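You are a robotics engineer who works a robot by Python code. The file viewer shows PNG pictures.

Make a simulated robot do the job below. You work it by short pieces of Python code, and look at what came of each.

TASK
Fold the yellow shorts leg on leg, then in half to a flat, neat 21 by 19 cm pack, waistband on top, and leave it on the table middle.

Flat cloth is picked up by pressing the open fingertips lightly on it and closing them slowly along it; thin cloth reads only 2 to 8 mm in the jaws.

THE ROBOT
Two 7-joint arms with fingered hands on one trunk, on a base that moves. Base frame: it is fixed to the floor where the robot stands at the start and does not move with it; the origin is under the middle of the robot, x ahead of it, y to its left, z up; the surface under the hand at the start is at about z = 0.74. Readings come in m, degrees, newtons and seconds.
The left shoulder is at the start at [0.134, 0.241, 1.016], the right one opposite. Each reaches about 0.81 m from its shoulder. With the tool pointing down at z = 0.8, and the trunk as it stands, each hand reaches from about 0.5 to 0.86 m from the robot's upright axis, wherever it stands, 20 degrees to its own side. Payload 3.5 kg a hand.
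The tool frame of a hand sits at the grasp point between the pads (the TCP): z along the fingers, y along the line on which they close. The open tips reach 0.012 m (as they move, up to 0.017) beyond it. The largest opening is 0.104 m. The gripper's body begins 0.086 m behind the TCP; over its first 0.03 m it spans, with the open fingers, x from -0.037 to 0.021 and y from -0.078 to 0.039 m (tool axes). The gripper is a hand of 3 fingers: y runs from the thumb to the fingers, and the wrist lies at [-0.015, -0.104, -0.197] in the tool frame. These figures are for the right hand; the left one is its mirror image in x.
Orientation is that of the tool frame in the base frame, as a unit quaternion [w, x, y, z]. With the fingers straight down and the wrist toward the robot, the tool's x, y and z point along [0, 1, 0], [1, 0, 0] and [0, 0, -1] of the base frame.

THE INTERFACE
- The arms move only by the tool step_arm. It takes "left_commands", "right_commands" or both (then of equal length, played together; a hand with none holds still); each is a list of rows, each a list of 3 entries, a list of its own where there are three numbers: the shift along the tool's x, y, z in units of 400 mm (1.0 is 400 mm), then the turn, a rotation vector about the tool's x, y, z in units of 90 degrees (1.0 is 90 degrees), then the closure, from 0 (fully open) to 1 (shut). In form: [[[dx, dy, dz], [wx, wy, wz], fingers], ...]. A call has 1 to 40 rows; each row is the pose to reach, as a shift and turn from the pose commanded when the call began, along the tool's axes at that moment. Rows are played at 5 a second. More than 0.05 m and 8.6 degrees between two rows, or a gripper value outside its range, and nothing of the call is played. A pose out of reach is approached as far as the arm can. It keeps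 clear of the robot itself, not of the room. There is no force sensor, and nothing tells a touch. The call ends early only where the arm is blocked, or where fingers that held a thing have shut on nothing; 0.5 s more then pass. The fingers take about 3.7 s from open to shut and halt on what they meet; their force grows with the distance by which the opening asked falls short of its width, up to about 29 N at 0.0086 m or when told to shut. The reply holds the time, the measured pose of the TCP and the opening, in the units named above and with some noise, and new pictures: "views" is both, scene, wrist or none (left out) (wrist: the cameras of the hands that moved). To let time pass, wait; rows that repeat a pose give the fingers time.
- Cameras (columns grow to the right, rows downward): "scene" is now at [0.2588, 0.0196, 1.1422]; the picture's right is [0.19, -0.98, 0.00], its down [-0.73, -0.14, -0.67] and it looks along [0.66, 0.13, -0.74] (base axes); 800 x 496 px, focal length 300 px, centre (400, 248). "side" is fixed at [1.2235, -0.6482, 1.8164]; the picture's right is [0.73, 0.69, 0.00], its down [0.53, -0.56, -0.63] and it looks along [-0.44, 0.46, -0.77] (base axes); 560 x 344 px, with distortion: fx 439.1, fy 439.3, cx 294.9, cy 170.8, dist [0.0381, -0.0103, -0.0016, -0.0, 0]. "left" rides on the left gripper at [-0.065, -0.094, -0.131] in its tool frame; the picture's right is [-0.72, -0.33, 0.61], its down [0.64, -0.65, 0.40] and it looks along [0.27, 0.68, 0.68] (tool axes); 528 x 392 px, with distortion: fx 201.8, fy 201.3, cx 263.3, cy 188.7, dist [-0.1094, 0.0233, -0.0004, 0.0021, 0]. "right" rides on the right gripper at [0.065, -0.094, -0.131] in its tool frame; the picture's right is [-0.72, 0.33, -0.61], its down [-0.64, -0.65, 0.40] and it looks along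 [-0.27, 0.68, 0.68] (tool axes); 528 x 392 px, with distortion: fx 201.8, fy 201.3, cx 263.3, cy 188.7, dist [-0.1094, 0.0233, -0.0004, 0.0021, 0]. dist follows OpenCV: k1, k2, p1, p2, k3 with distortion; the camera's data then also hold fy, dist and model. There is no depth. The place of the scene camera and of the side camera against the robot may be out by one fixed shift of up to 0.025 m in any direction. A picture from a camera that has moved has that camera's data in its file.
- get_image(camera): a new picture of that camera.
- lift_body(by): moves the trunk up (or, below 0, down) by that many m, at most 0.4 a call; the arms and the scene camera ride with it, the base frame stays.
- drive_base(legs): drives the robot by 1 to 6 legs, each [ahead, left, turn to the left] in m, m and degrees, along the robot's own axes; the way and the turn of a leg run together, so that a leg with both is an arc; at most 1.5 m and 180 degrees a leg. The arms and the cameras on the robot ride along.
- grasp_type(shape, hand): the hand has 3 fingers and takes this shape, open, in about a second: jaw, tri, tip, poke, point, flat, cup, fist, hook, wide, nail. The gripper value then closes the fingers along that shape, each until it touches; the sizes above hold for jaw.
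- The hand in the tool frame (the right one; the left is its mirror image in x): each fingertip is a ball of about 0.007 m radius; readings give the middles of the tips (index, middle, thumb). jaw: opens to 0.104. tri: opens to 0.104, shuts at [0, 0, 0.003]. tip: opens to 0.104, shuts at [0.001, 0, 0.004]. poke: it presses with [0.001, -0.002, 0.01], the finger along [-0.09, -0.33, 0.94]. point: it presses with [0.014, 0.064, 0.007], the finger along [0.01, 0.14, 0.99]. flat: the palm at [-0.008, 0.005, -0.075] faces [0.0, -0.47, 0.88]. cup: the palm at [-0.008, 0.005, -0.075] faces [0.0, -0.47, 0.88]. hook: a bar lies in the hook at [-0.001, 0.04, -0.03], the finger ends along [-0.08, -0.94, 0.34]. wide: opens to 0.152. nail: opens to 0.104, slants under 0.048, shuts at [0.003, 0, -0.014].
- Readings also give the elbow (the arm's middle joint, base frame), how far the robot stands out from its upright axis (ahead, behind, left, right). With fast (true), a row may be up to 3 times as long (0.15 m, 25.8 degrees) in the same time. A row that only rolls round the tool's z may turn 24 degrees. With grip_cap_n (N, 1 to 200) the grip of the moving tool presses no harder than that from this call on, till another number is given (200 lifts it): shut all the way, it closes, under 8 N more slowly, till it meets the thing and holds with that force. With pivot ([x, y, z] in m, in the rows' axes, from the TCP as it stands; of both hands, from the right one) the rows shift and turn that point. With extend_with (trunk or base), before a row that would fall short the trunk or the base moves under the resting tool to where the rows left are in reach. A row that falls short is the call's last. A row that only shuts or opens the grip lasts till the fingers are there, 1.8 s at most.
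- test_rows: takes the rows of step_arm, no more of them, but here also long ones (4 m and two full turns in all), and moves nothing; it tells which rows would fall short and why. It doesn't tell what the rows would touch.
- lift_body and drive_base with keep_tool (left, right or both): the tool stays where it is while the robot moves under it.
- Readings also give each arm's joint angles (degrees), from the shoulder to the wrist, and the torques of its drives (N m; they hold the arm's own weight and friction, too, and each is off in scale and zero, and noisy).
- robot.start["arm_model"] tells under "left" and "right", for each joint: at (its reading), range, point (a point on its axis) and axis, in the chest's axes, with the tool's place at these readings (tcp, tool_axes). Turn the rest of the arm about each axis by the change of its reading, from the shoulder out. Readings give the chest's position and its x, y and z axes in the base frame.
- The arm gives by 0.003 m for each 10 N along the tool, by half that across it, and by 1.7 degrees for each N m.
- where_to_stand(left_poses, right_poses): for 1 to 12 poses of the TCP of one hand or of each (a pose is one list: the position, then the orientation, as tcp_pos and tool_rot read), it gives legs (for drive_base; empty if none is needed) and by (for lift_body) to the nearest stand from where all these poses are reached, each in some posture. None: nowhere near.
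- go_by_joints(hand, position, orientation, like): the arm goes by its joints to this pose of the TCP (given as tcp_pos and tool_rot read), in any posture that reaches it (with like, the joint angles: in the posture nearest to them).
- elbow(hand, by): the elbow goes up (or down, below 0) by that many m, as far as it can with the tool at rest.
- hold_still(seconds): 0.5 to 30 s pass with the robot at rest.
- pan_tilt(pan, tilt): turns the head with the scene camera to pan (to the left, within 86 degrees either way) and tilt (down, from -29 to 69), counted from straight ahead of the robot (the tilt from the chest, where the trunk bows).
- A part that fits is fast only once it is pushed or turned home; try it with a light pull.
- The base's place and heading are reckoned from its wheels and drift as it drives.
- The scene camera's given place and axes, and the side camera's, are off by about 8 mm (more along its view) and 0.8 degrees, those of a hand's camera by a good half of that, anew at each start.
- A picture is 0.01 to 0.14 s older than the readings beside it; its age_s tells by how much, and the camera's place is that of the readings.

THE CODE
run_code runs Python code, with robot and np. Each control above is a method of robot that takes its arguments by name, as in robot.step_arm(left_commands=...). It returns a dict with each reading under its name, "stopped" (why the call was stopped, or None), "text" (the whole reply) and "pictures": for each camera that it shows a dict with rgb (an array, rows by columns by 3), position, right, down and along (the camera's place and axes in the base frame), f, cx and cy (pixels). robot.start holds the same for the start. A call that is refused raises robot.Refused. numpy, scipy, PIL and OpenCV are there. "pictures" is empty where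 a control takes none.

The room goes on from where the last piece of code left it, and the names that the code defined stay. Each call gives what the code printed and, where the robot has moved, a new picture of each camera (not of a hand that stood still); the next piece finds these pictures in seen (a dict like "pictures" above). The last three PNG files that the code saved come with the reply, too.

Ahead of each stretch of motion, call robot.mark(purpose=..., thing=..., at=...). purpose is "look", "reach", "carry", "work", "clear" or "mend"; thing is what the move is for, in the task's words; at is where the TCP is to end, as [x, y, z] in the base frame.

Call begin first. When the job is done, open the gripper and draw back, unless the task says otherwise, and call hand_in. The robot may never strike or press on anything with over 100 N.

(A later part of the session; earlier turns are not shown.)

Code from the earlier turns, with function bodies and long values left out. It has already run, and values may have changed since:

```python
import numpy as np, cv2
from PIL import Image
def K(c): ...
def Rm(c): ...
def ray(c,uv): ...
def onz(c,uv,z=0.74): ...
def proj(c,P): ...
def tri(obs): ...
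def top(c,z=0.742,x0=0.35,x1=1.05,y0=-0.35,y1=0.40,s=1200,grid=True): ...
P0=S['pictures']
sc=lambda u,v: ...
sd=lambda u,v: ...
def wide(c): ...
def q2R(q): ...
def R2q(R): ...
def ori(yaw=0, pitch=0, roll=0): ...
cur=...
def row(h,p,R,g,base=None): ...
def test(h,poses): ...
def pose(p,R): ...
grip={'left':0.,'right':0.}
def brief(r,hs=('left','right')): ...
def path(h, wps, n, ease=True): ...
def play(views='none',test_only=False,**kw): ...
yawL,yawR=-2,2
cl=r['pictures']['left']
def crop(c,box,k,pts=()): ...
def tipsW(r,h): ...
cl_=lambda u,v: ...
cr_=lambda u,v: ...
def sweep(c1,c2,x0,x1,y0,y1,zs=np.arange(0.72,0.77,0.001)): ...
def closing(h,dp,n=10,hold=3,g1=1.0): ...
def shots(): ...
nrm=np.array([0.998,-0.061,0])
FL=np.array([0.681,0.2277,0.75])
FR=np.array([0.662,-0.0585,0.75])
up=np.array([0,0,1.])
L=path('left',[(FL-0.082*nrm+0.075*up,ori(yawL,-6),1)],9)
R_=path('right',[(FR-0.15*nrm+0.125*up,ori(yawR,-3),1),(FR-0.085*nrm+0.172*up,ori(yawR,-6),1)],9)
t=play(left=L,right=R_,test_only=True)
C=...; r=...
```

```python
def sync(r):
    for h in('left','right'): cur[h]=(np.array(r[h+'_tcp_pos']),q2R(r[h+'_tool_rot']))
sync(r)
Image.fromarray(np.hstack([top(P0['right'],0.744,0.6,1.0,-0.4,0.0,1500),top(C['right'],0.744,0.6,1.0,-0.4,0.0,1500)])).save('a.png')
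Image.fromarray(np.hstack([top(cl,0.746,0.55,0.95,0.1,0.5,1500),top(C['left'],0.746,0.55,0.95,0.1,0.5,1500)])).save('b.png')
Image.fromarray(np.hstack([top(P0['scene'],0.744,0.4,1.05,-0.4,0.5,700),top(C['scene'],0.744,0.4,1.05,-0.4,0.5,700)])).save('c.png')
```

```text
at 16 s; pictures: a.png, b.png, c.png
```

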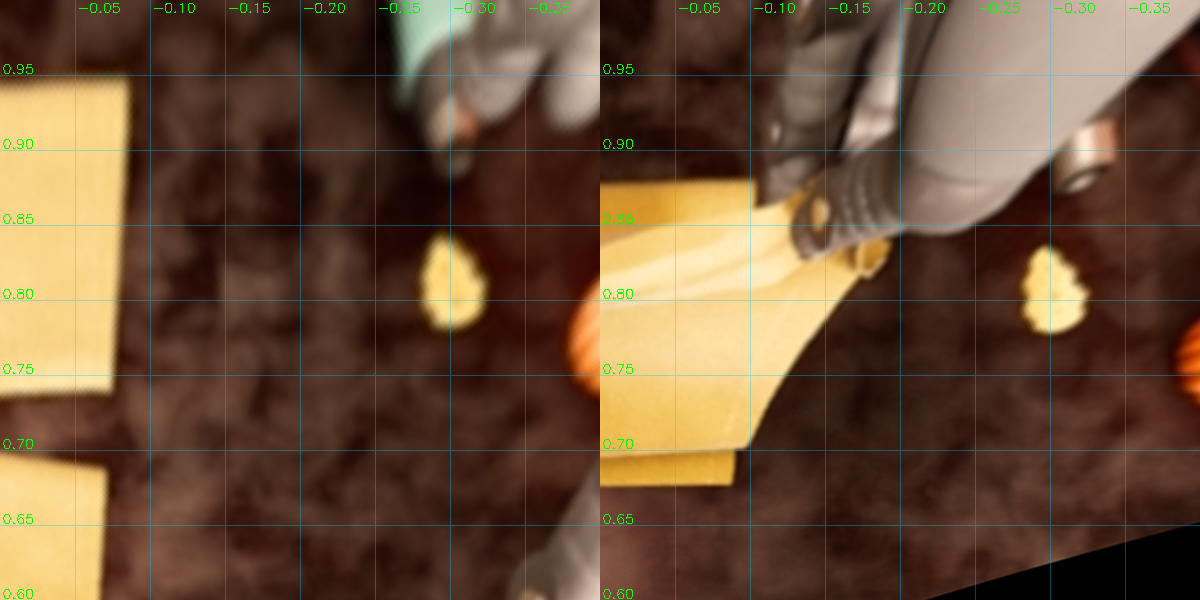

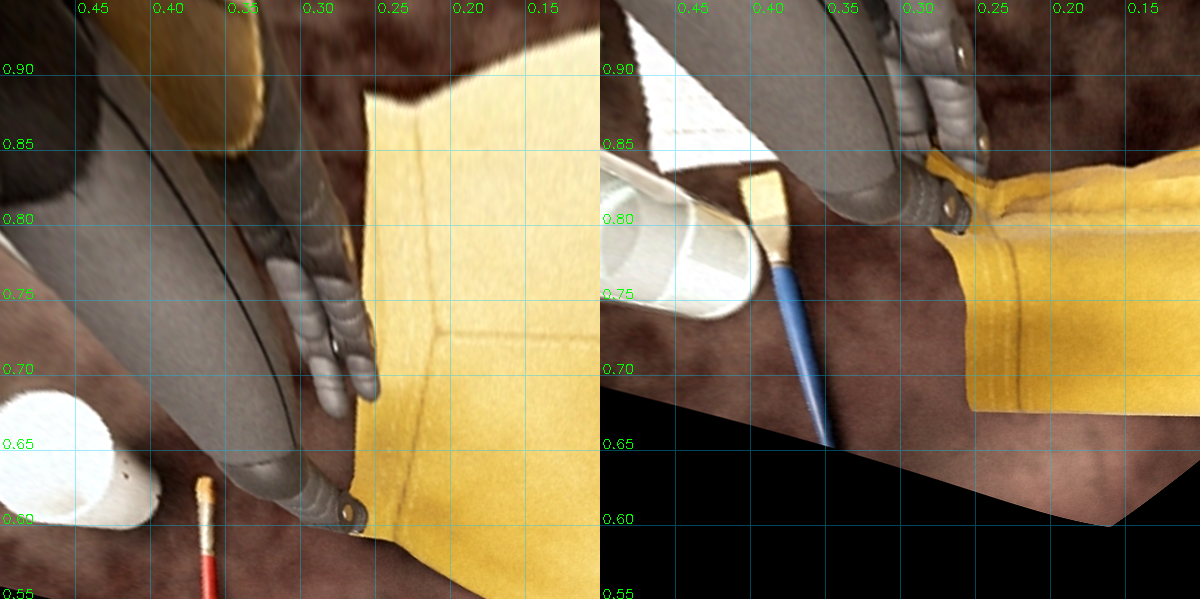

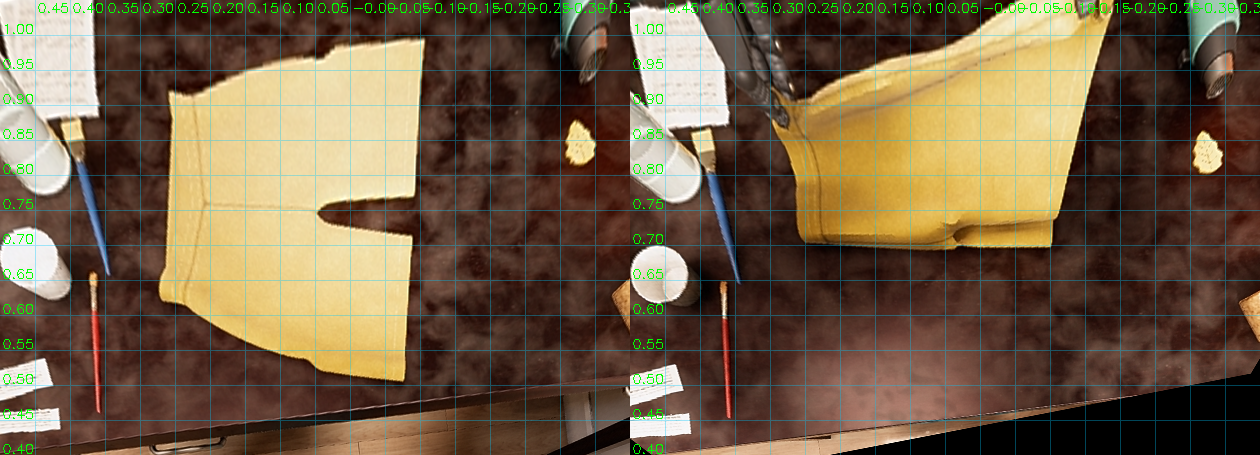

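```python
L=path('left',[([0.771,0.221,0.808],ori(yawL,-15),1),([0.781,0.215,0.783],ori(yawL,-28),1)],12)
R_=path('right',[([0.757,-0.066,0.893],ori(yawR,-9),1),([0.81,-0.073,0.842],ori(yawR,-17),1),([0.841,-0.076,0.786],ori(yawR,-26),1)],12)
t=play(left=L,right=R_,test_only=True)
if 'every row is in reach' in t:
    robot.mark(purpose='work',thing='fold the near leg of the yellow shorts onto the far leg',at=[0.841,-0.076,0.786])
    r=play(left=L,right=R_); brief(r)
    C=shots()
    Image.fromarray(crop(C['side'],(260,90,430,250),6)).save('a.png')
    Image.fromarray(top(C['side'],0.752,0.6,0.95,-0.2,0.35,2000)).save('b.png')
    Image.fromarray(crop(C['scene'],(270,150,570,330),4)).save('c.png')
```

```text
every row is in reach
left fingertips at the last pose, as now bent (base frame): [[0.788, 0.208, 0.775], [0.784, 0.226, 0.78], [0.778, 0.215, 0.784]]
right fingertips at the last pose, as now bent (base frame): [[0.845, -0.069, 0.779], [0.846, -0.088, 0.78], [0.839, -0.076, 0.786]]
t 19.2 stopped None
left [0.7808 0.2149 0.7835] err mm [-0.2 -0.1  0.5] rot err [-0.2 -0.2 -0. ] open 0.0022
   tips [[-0.0067, 0.0097, 0.0037], [0.0109, 0.0044, 0.0019], [-0.0007, -0.003, 0.0012]] world [[0.7874, 0.2079, 0.7757], [0.7842, 0.2257, 0.7797], [0.7776, 0.2143, 0.7838]]
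   tq [14.11, 0.15, 4.88, 0.3, 0.03, 0.06, -0.06] q [105.5, 37.5, -86.5, 79.0, 81.5, -83.8, 39.7] elbow [0.553, 0.394, 1.003]
right [ 0.841  -0.0761  0.7862] err mm [-0.  -0.1  0.2] rot err [ 0.  -0.3  0.3] open 0.0004
   tips [[0.0068, 0.007, 0.0035], [-0.0124, 0.0066, 0.0035], [-0.0001, -0.0015, 0.0015]] world [[0.8455, -0.0691, 0.78], [0.8459, -0.0883, 0.7802], [0.839, -0.0763, 0.7855]]
   tq [19.77, 0.26, 5.36, 0.53, -0.25, -0.39, 0.1] q [109.2, 4.7, -93.2, 43.9, -94.2, 79.2, -142.5] elbow [0.599, -0.245, 1.017]
at 19 s; pictures: scene, right, left, side, a.png, b.png, c.png
```

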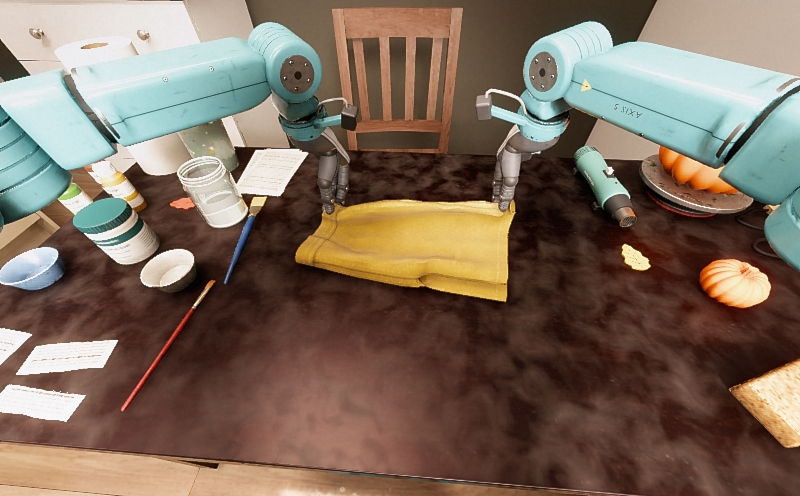

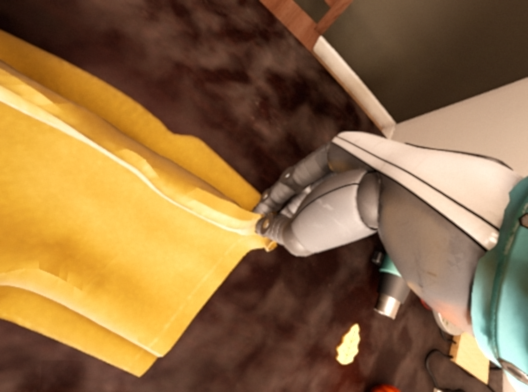

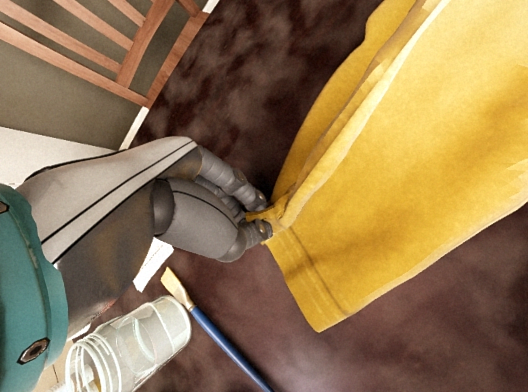

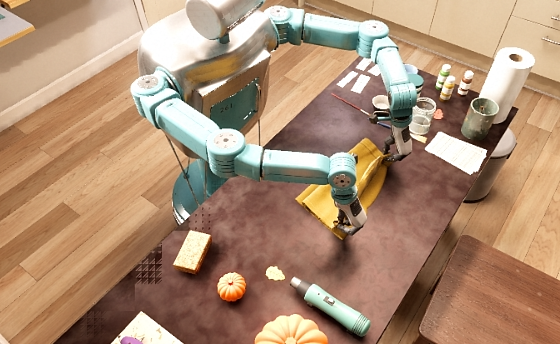

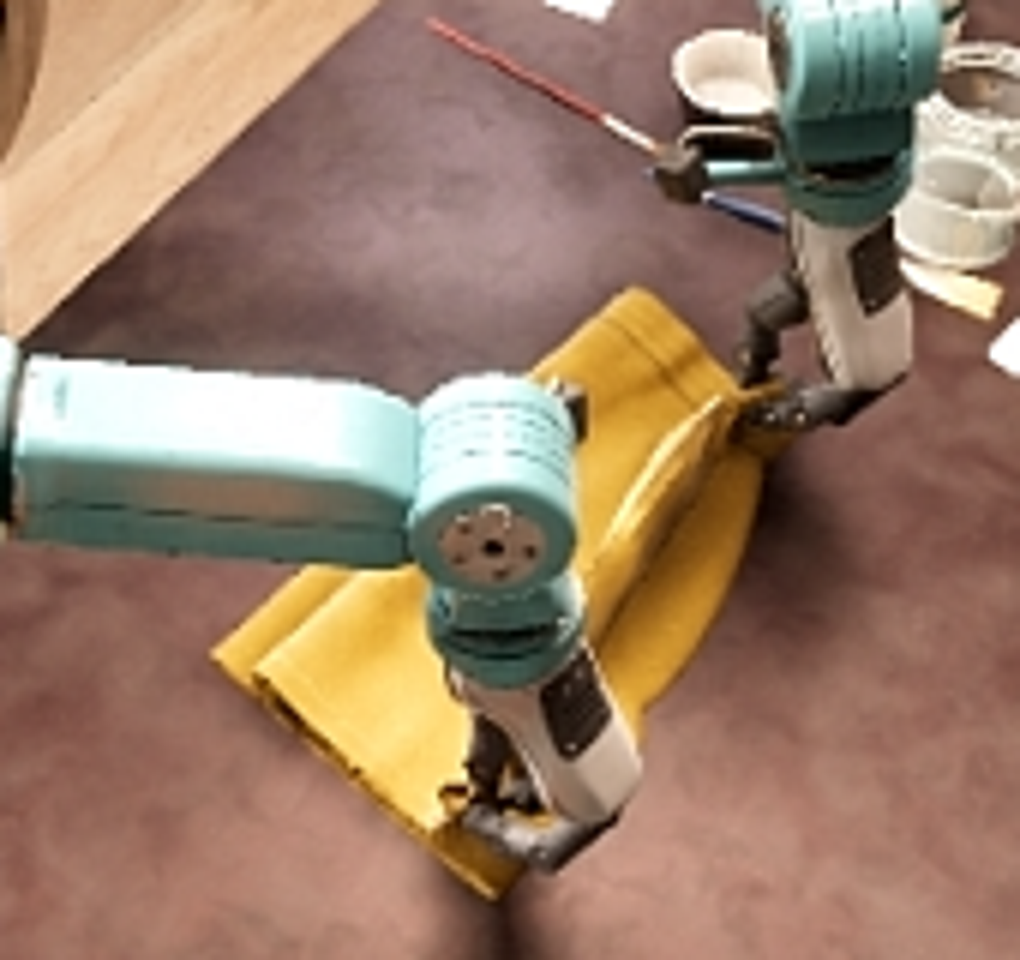

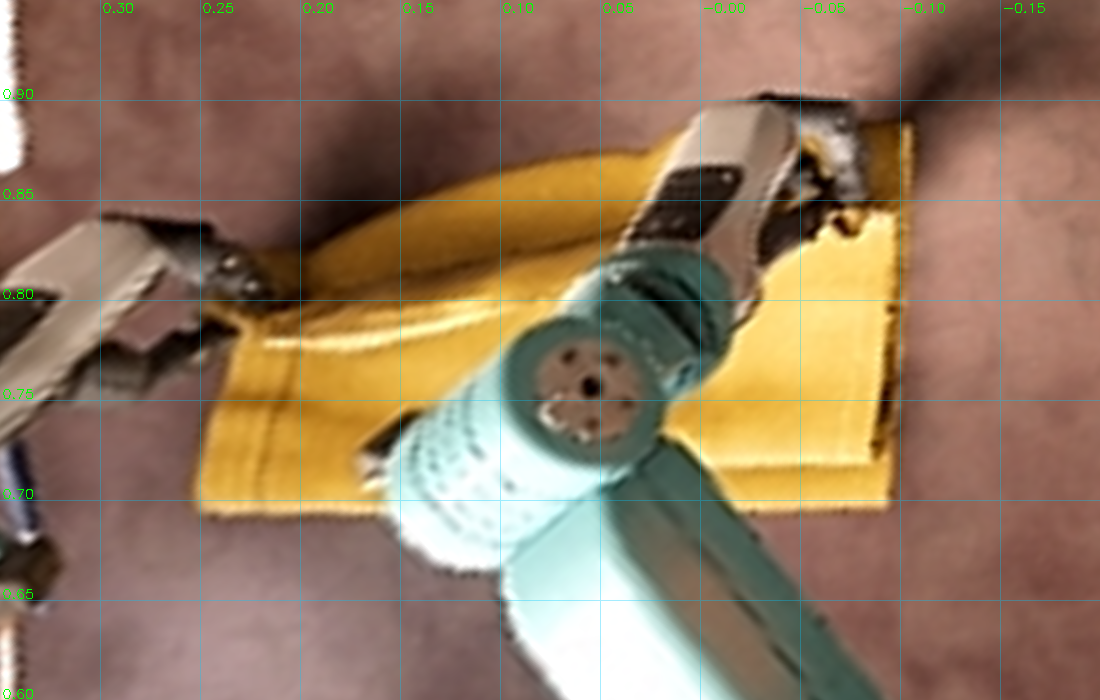

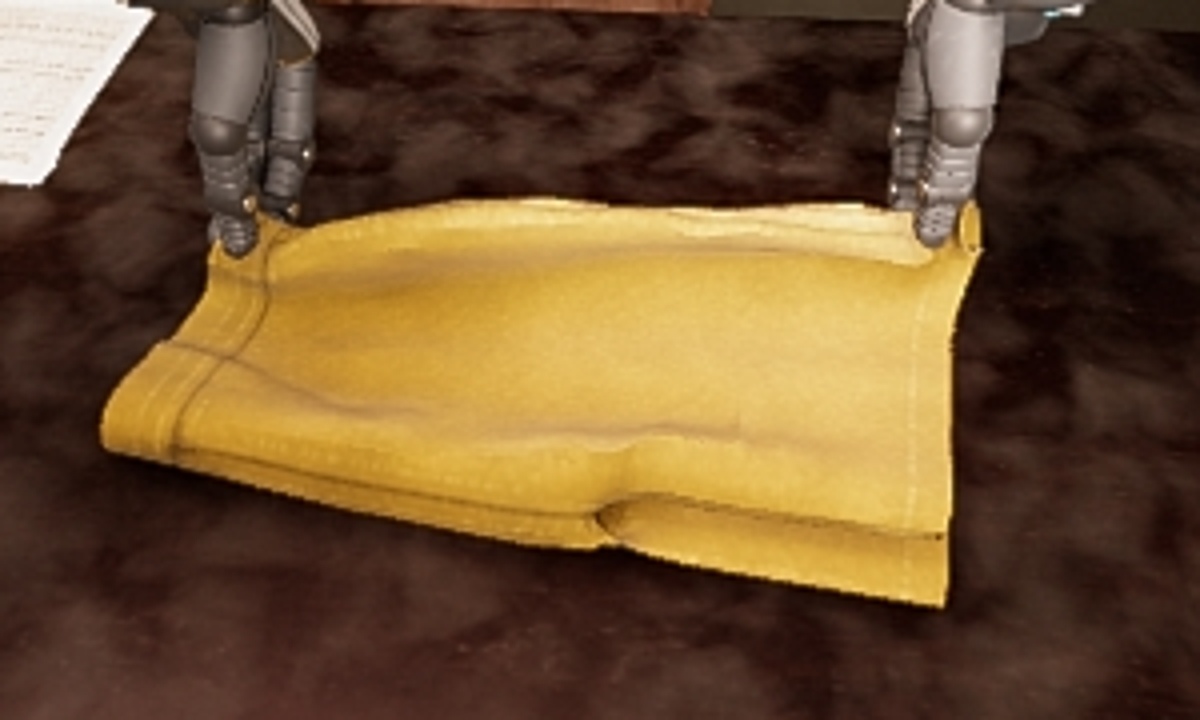

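```python
def cp(box,k): return lambda u,v:(box[0]+(u+.5)/k-.5,box[1]+(v+.5)/k-.5)
s_=cp((260,90),6); c_=cp((270,150),4)
print('low inner',tri([(C['side'],s_(212,655)),(C['right'],(139.5,377))]), tri([(C['scene'],c_(945,606)),(C['right'],(139.5,377))]))
print('top inner',tri([(C['side'],s_(252,674)),(C['right'],(160,357))]), tri([(C['scene'],c_(948,537)),(C['right'],(160,357))]))
for z in (0.75,0.76): print(z,onz(C['right'],(139.5,377),z),onz(C['right'],(160,357),z))
Image.fromarray(crop(C['right'],(0,100,300,392),4)).save('a.png')
Image.fromarray(crop(C['left'],(220,60,528,350),4)).save('b.png')
```

```text
low inner (array([ 0.68605308, -0.08639188,  0.74572441]), [array([-1.4, -2.4]), array([  7.9, -10.6])]) (array([ 0.68449829, -0.08891195,  0.75988979]), [array([-5.1,  0.3]), array([7.1, 5.1])])
top inner (array([ 0.71215246, -0.08636273,  0.75411732]), [array([-1.7, -2.4]), array([  6.9, -10.4])]) (array([ 0.70960625, -0.08904225,  0.76849908]), [array([-4.9,  0.5]), array([7.2, 5. ])])
0.75 [ 0.67887565 -0.08493261  0.75      ] [ 0.69989366 -0.08878109  0.75      ]
0.76 [ 0.68564479 -0.081179    0.76      ] [ 0.70558107 -0.08482941  0.76      ]
at 19 s; pictures: a.png, b.png
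```

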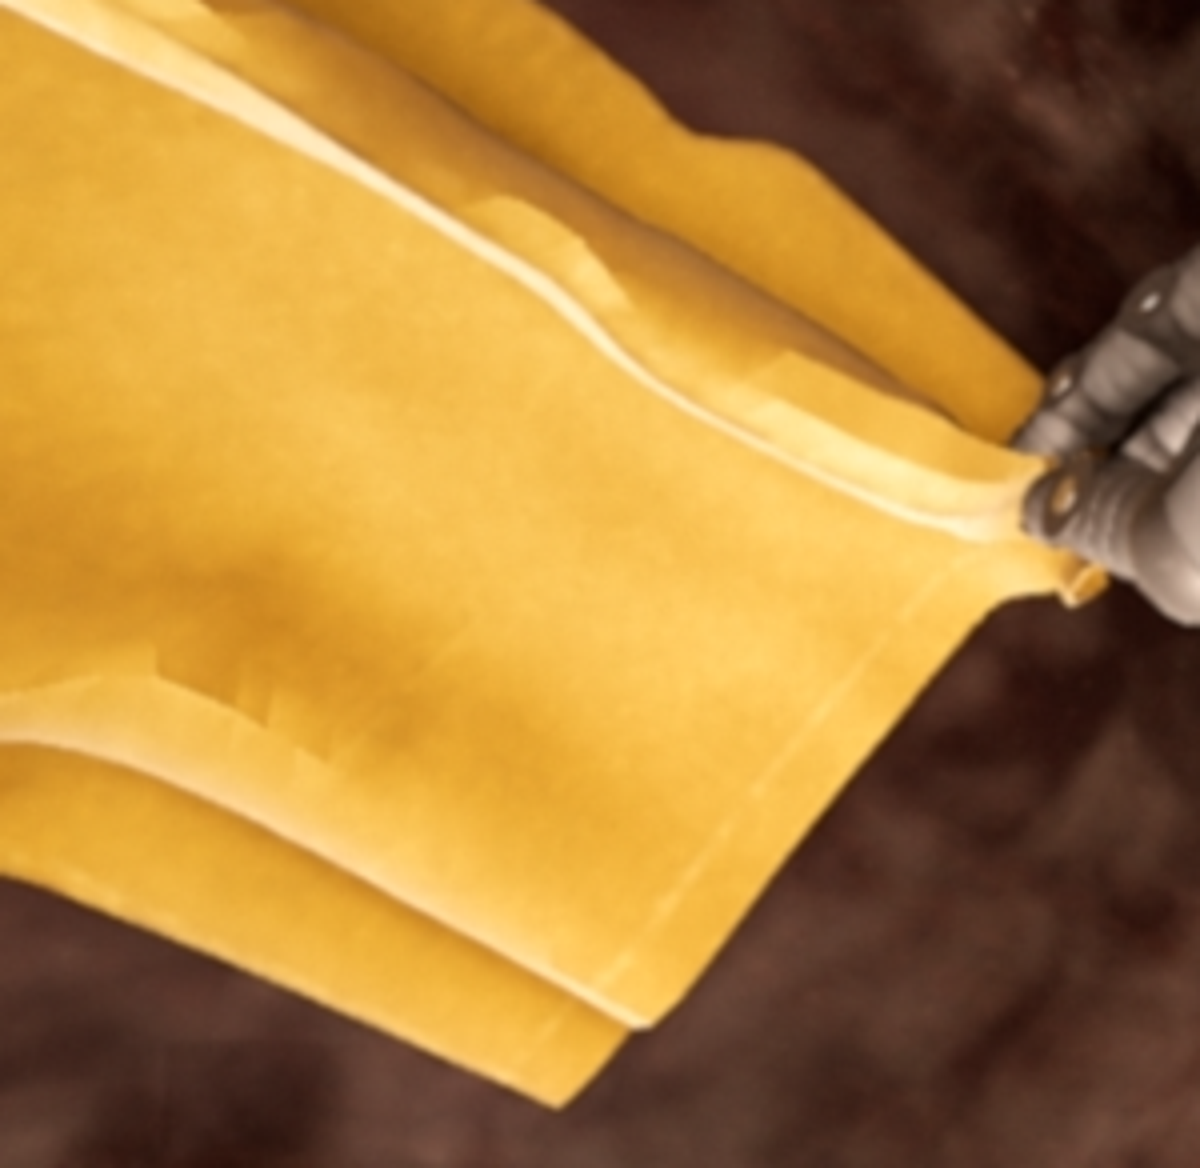

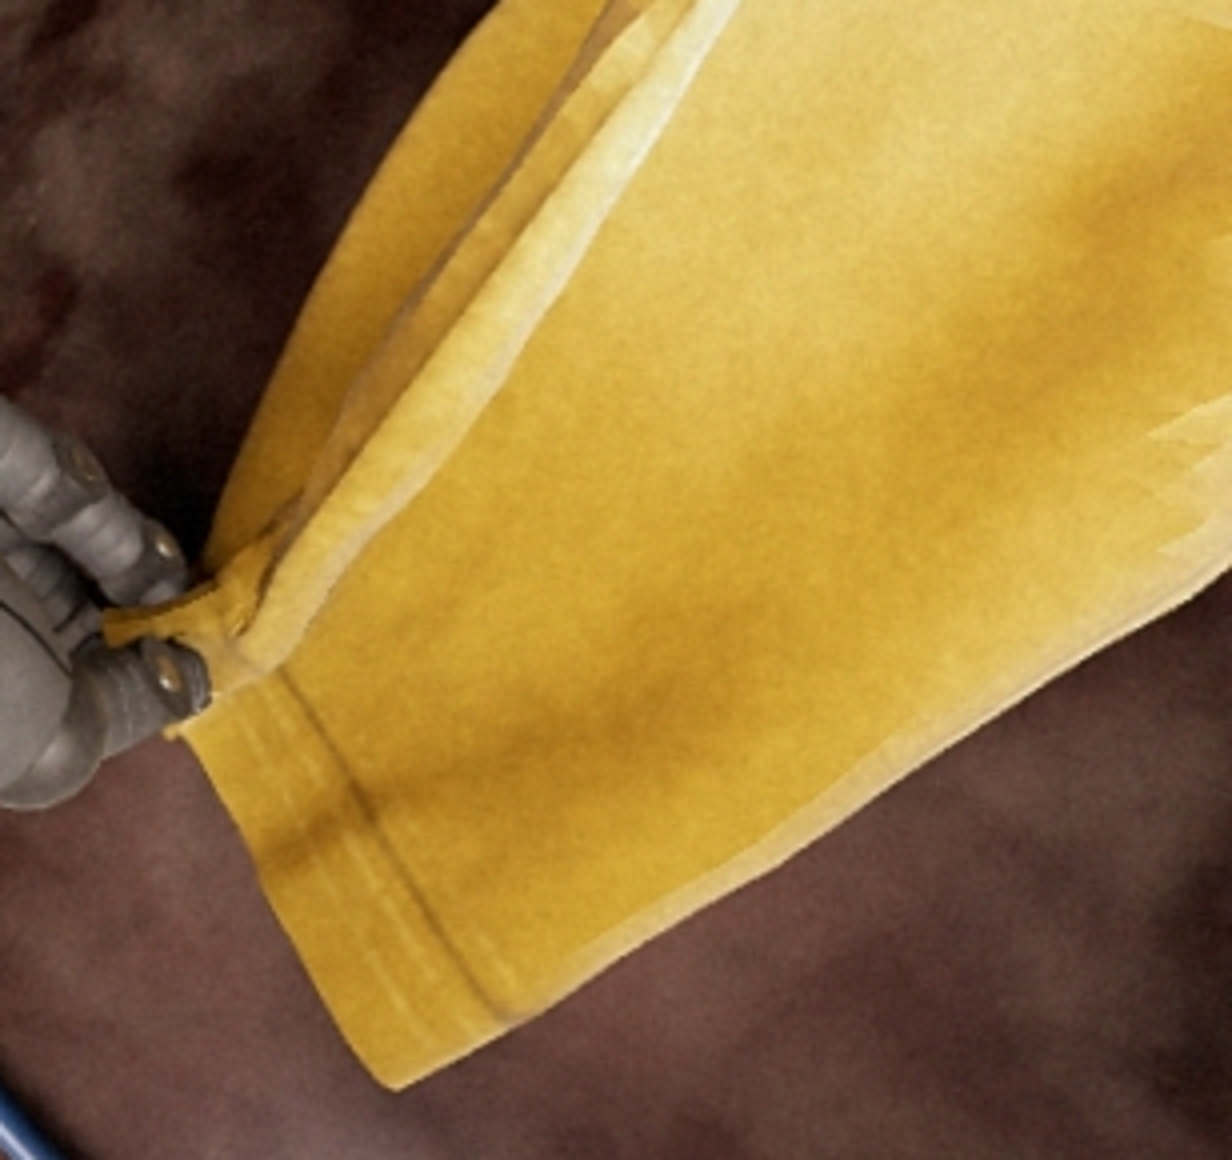

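```python
L=path('left',[([0.762,0.22,0.812],ori(yawL,-20),1),([0.728,0.224,0.833],ori(yawL,-12),1)],9)
R_=path('right',[([0.785,-0.071,0.865],ori(yawR,-20),1),([0.702,-0.063,0.917],ori(yawR,-12),1)],9)
t=play(left=L,right=R_,test_only=True)
if 'every row is in reach' in t:
    robot.mark(purpose='mend',thing='line up the top leg of the yellow shorts with the lower leg',at=[0.702,-0.063,0.917])
    r=play(left=L,right=R_); brief(r)
    C=shots()
    Image.fromarray(crop(C['side'],(260,90,430,250),6)).save('a.png')
    Image.fromarray(crop(C['right'],(0,100,300,392),4)).save('b.png')
    Image.fromarray(crop(C['scene'],(270,150,570,330),4)).save('c.png')
```

```text
every row is in reach
left fingertips at the last pose, as now bent (base frame): [[0.737, 0.217, 0.827], [0.732, 0.235, 0.83], [0.725, 0.224, 0.834]]
right fingertips at the last pose, as now bent (base frame): [[0.708, -0.056, 0.912], [0.709, -0.075, 0.913], [0.7, -0.063, 0.916]]
t 21.6 stopped None
left [0.7286 0.2236 0.8331] err mm [ 0.6 -0.4  0.1] rot err [0.  0.1 0. ] open 0.0011
   tips [[-0.0072, 0.0089, 0.0038], [0.0109, 0.0044, 0.0019], [0.0008, -0.0033, 0.0007]] world [[0.7363, 0.2161, 0.8275], [0.7329, 0.2344, 0.8303], [0.7253, 0.2245, 0.8331]]
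   tq [11.3, 0.07, 5.17, -0.36, -0.27, 0.02, -0.1] q [109.5, 54.1, -85.0, 111.8, 72.0, -81.1, 56.5] elbow [0.497, 0.46, 1.022]
right [ 0.7023 -0.0636  0.9171] err mm [ 0.3 -0.6  0.1] rot err [ 0.1 -0.2 -0.1] open 0.0004
   tips [[0.0068, 0.007, 0.0035], [-0.0124, 0.0066, 0.0035], [-0.0001, -0.0015, 0.0015]] world [[0.7082, -0.0566, 0.9123], [0.7085, -0.0758, 0.9123], [0.7005, -0.0638, 0.9159]]
   tq [15.51, -0.69, 8.21, -1.12, -0.39, -0.05, -0.01] q [125.8, 25.0, -88.4, 104.7, -97.3, 89.2, -102.2] elbow [0.568, -0.35, 1.101]
at 23 s; pictures: scene, right, left, side, a.png, b.png, c.png
```

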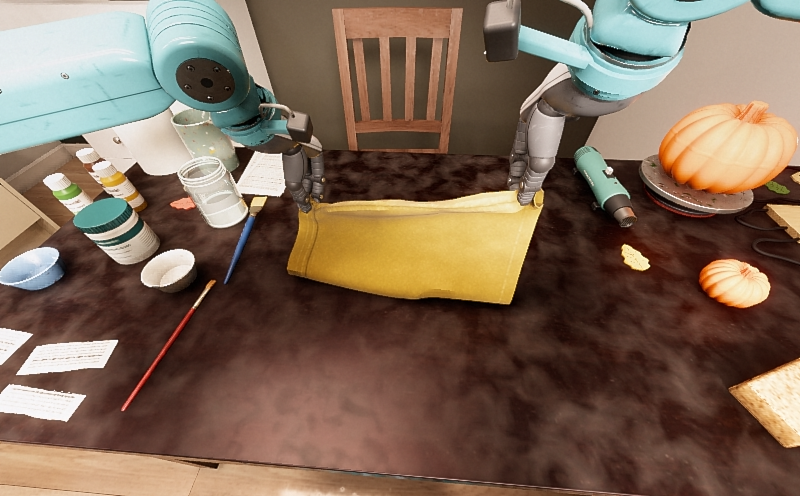

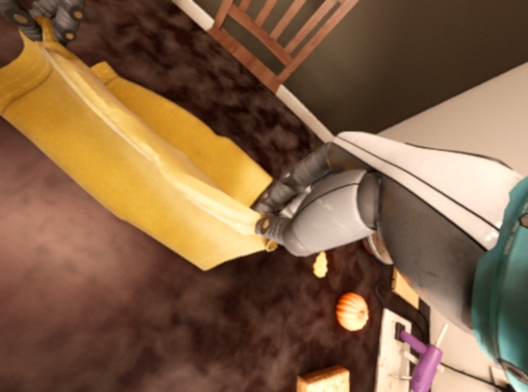

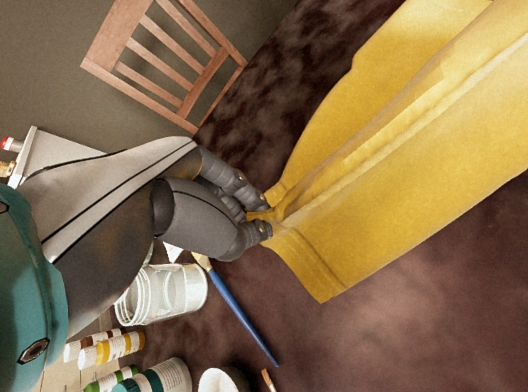

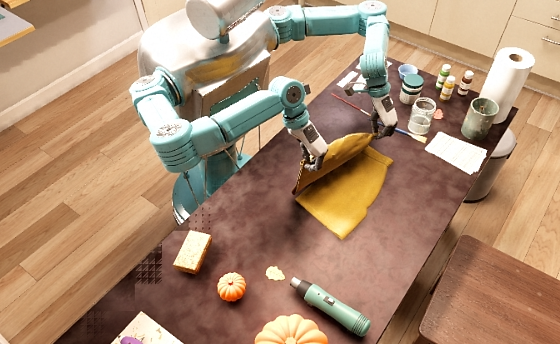

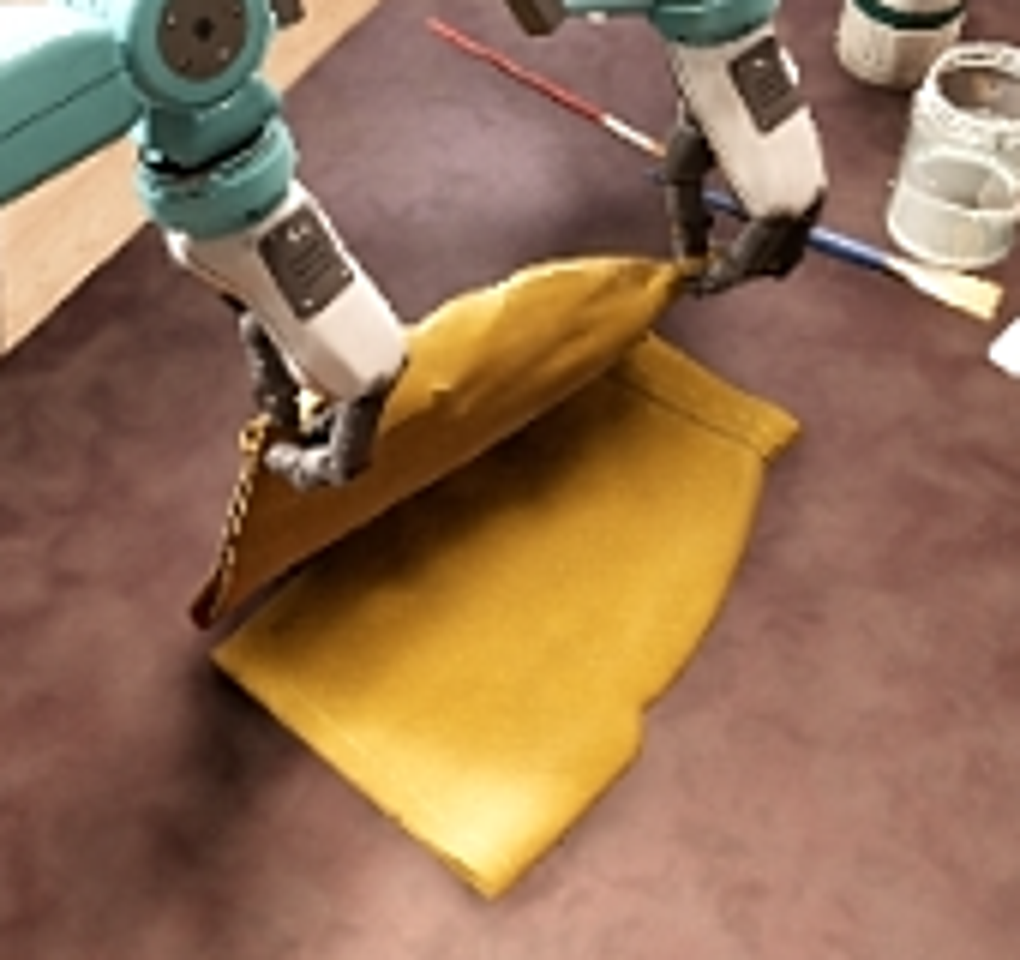

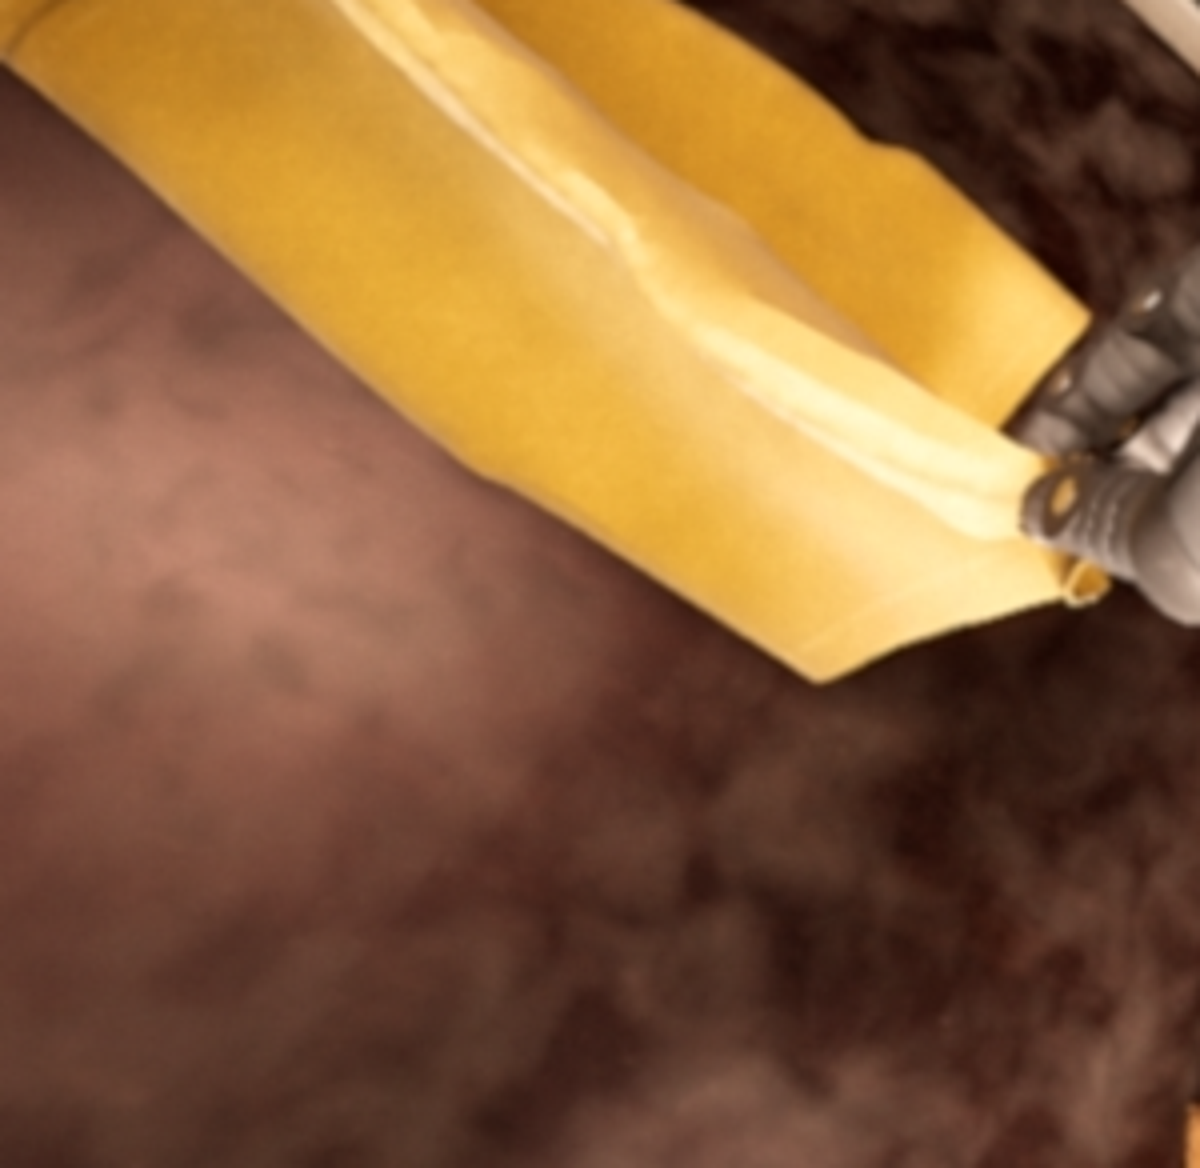

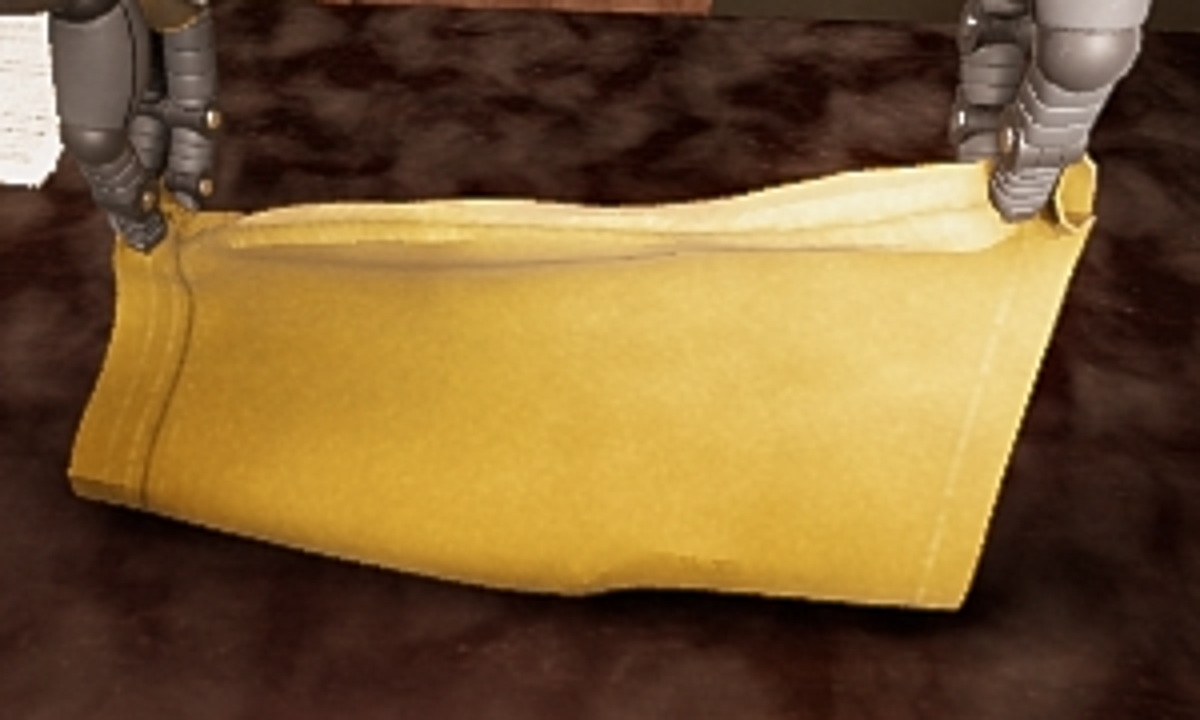

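```python
print('top inner',tri([(C['side'],s_(200,627)),(C['scene'],c_(962,607))]))
print('low inner (same pair, before)',tri([(C['side'],s_(212,655)),(C['scene'],c_(945,606))]))
print('top inner s+r',tri([(C['side'],s_(200,627)),(C['right'],(204.5,270))]))
print('far hem corner',tri([(C['side'],s_(490,897)),(C['right'],(272,178.5))]))
print('far waist corner',tri([(C['side'],s_(802,430)),(C['right'],(106,62))]))
```

```text
top inner (array([ 0.68669427, -0.09689791,  0.76572806]), [array([-1.7,  0.5]), array([-2.9, -2.4])])
low inner (same pair, before) (array([ 0.6957519 , -0.09610641,  0.75042175]), [array([-1.3,  0.4]), array([-2.2, -1.8])])
top inner s+r (array([ 0.67226997, -0.08755484,  0.74757489]), [array([-3. , -0.5]), array([-0.1, -6.3])])
far hem corner (array([ 0.88259908, -0.10171914,  0.74293062]), [array([-0.6,  0.2]), array([-0.1, -0.8])])
far waist corner (array([0.81861819, 0.24538166, 0.73686131]), [array([ 0.7, -0.9]), array([1.3, 2.3])])
at 23 s; pictures: none, as the robot has not moved
```

```python
L=path('left',[([0.75,0.222,0.812],ori(yawL,-20),1),([0.769,0.217,0.781],ori(yawL,-30),1)],11)
R_=path('right',[([0.726,-0.066,0.897],ori(yawR,-14),1),([0.783,-0.073,0.843],ori(yawR,-22),1),([0.818,-0.076,0.783],ori(yawR,-30),1)],11)
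t=play(left=L,right=R_,test_only=True)
if 'every row is in reach' in t:
    robot.mark(purpose='work',thing='lay the top leg of the yellow shorts on the lower leg',at=[0.818,-0.076,0.783])
    r=play(left=L,right=R_); brief(r)
    C=shots()
    Image.fromarray(crop(C['side'],(260,90,430,250),6)).save('a.png')
    Image.fromarray(crop(C['right'],(0,100,300,392),4)).save('b.png')
    Image.fromarray(crop(C['scene'],(270,150,570,330),4)).save('c.png')
```

```text
every row is in reach
left fingertips at the last pose, as now bent (base frame): [[0.774, 0.21, 0.773], [0.772, 0.228, 0.777], [0.766, 0.218, 0.782]]
right fingertips at the last pose, as now bent (base frame): [[0.822, -0.069, 0.776], [0.823, -0.088, 0.777], [0.816, -0.076, 0.783]]
t 25.3 stopped None
left [0.7691 0.2169 0.7811] err mm [ 0.1 -0.1  0.1] rot err [ 0.1 -0.  -0. ] open 0.0007
   tips [[-0.0072, 0.0089, 0.0038], [0.0109, 0.0044, 0.0019], [0.0008, -0.0022, 0.0011]] world [[0.7746, 0.2095, 0.7733], [0.7723, 0.2277, 0.7773], [0.7667, 0.2178, 0.7812]]
   tq [14.51, 1.31, 4.99, 0.67, -0.09, 0.06, 0.03] q [105.1, 38.0, -86.6, 80.0, 82.4, -85.6, 40.1] elbow [0.552, 0.396, 1.002]
right [ 0.8181 -0.0756  0.7826] err mm [ 0.1  0.4 -0.4] rot err [ 0.1 -0.3  0.2] open 0.0
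   tips [[0.0077, 0.0072, 0.0035], [-0.0124, 0.0066, 0.0035], [-0.0001, -0.0015, 0.0015]] world [[0.8223, -0.0677, 0.776], [0.8226, -0.0878, 0.7763], [0.8161, -0.0758, 0.782]]
   tq [19.98, 0.67, 6.17, 0.38, -0.23, -0.29, 0.08] q [108.6, 6.7, -92.6, 48.5, -92.9, 82.3, -140.0] elbow [0.599, -0.255, 1.014]
at 26 s; pictures: scene, right, left, side, a.png, b.png, c.png
```

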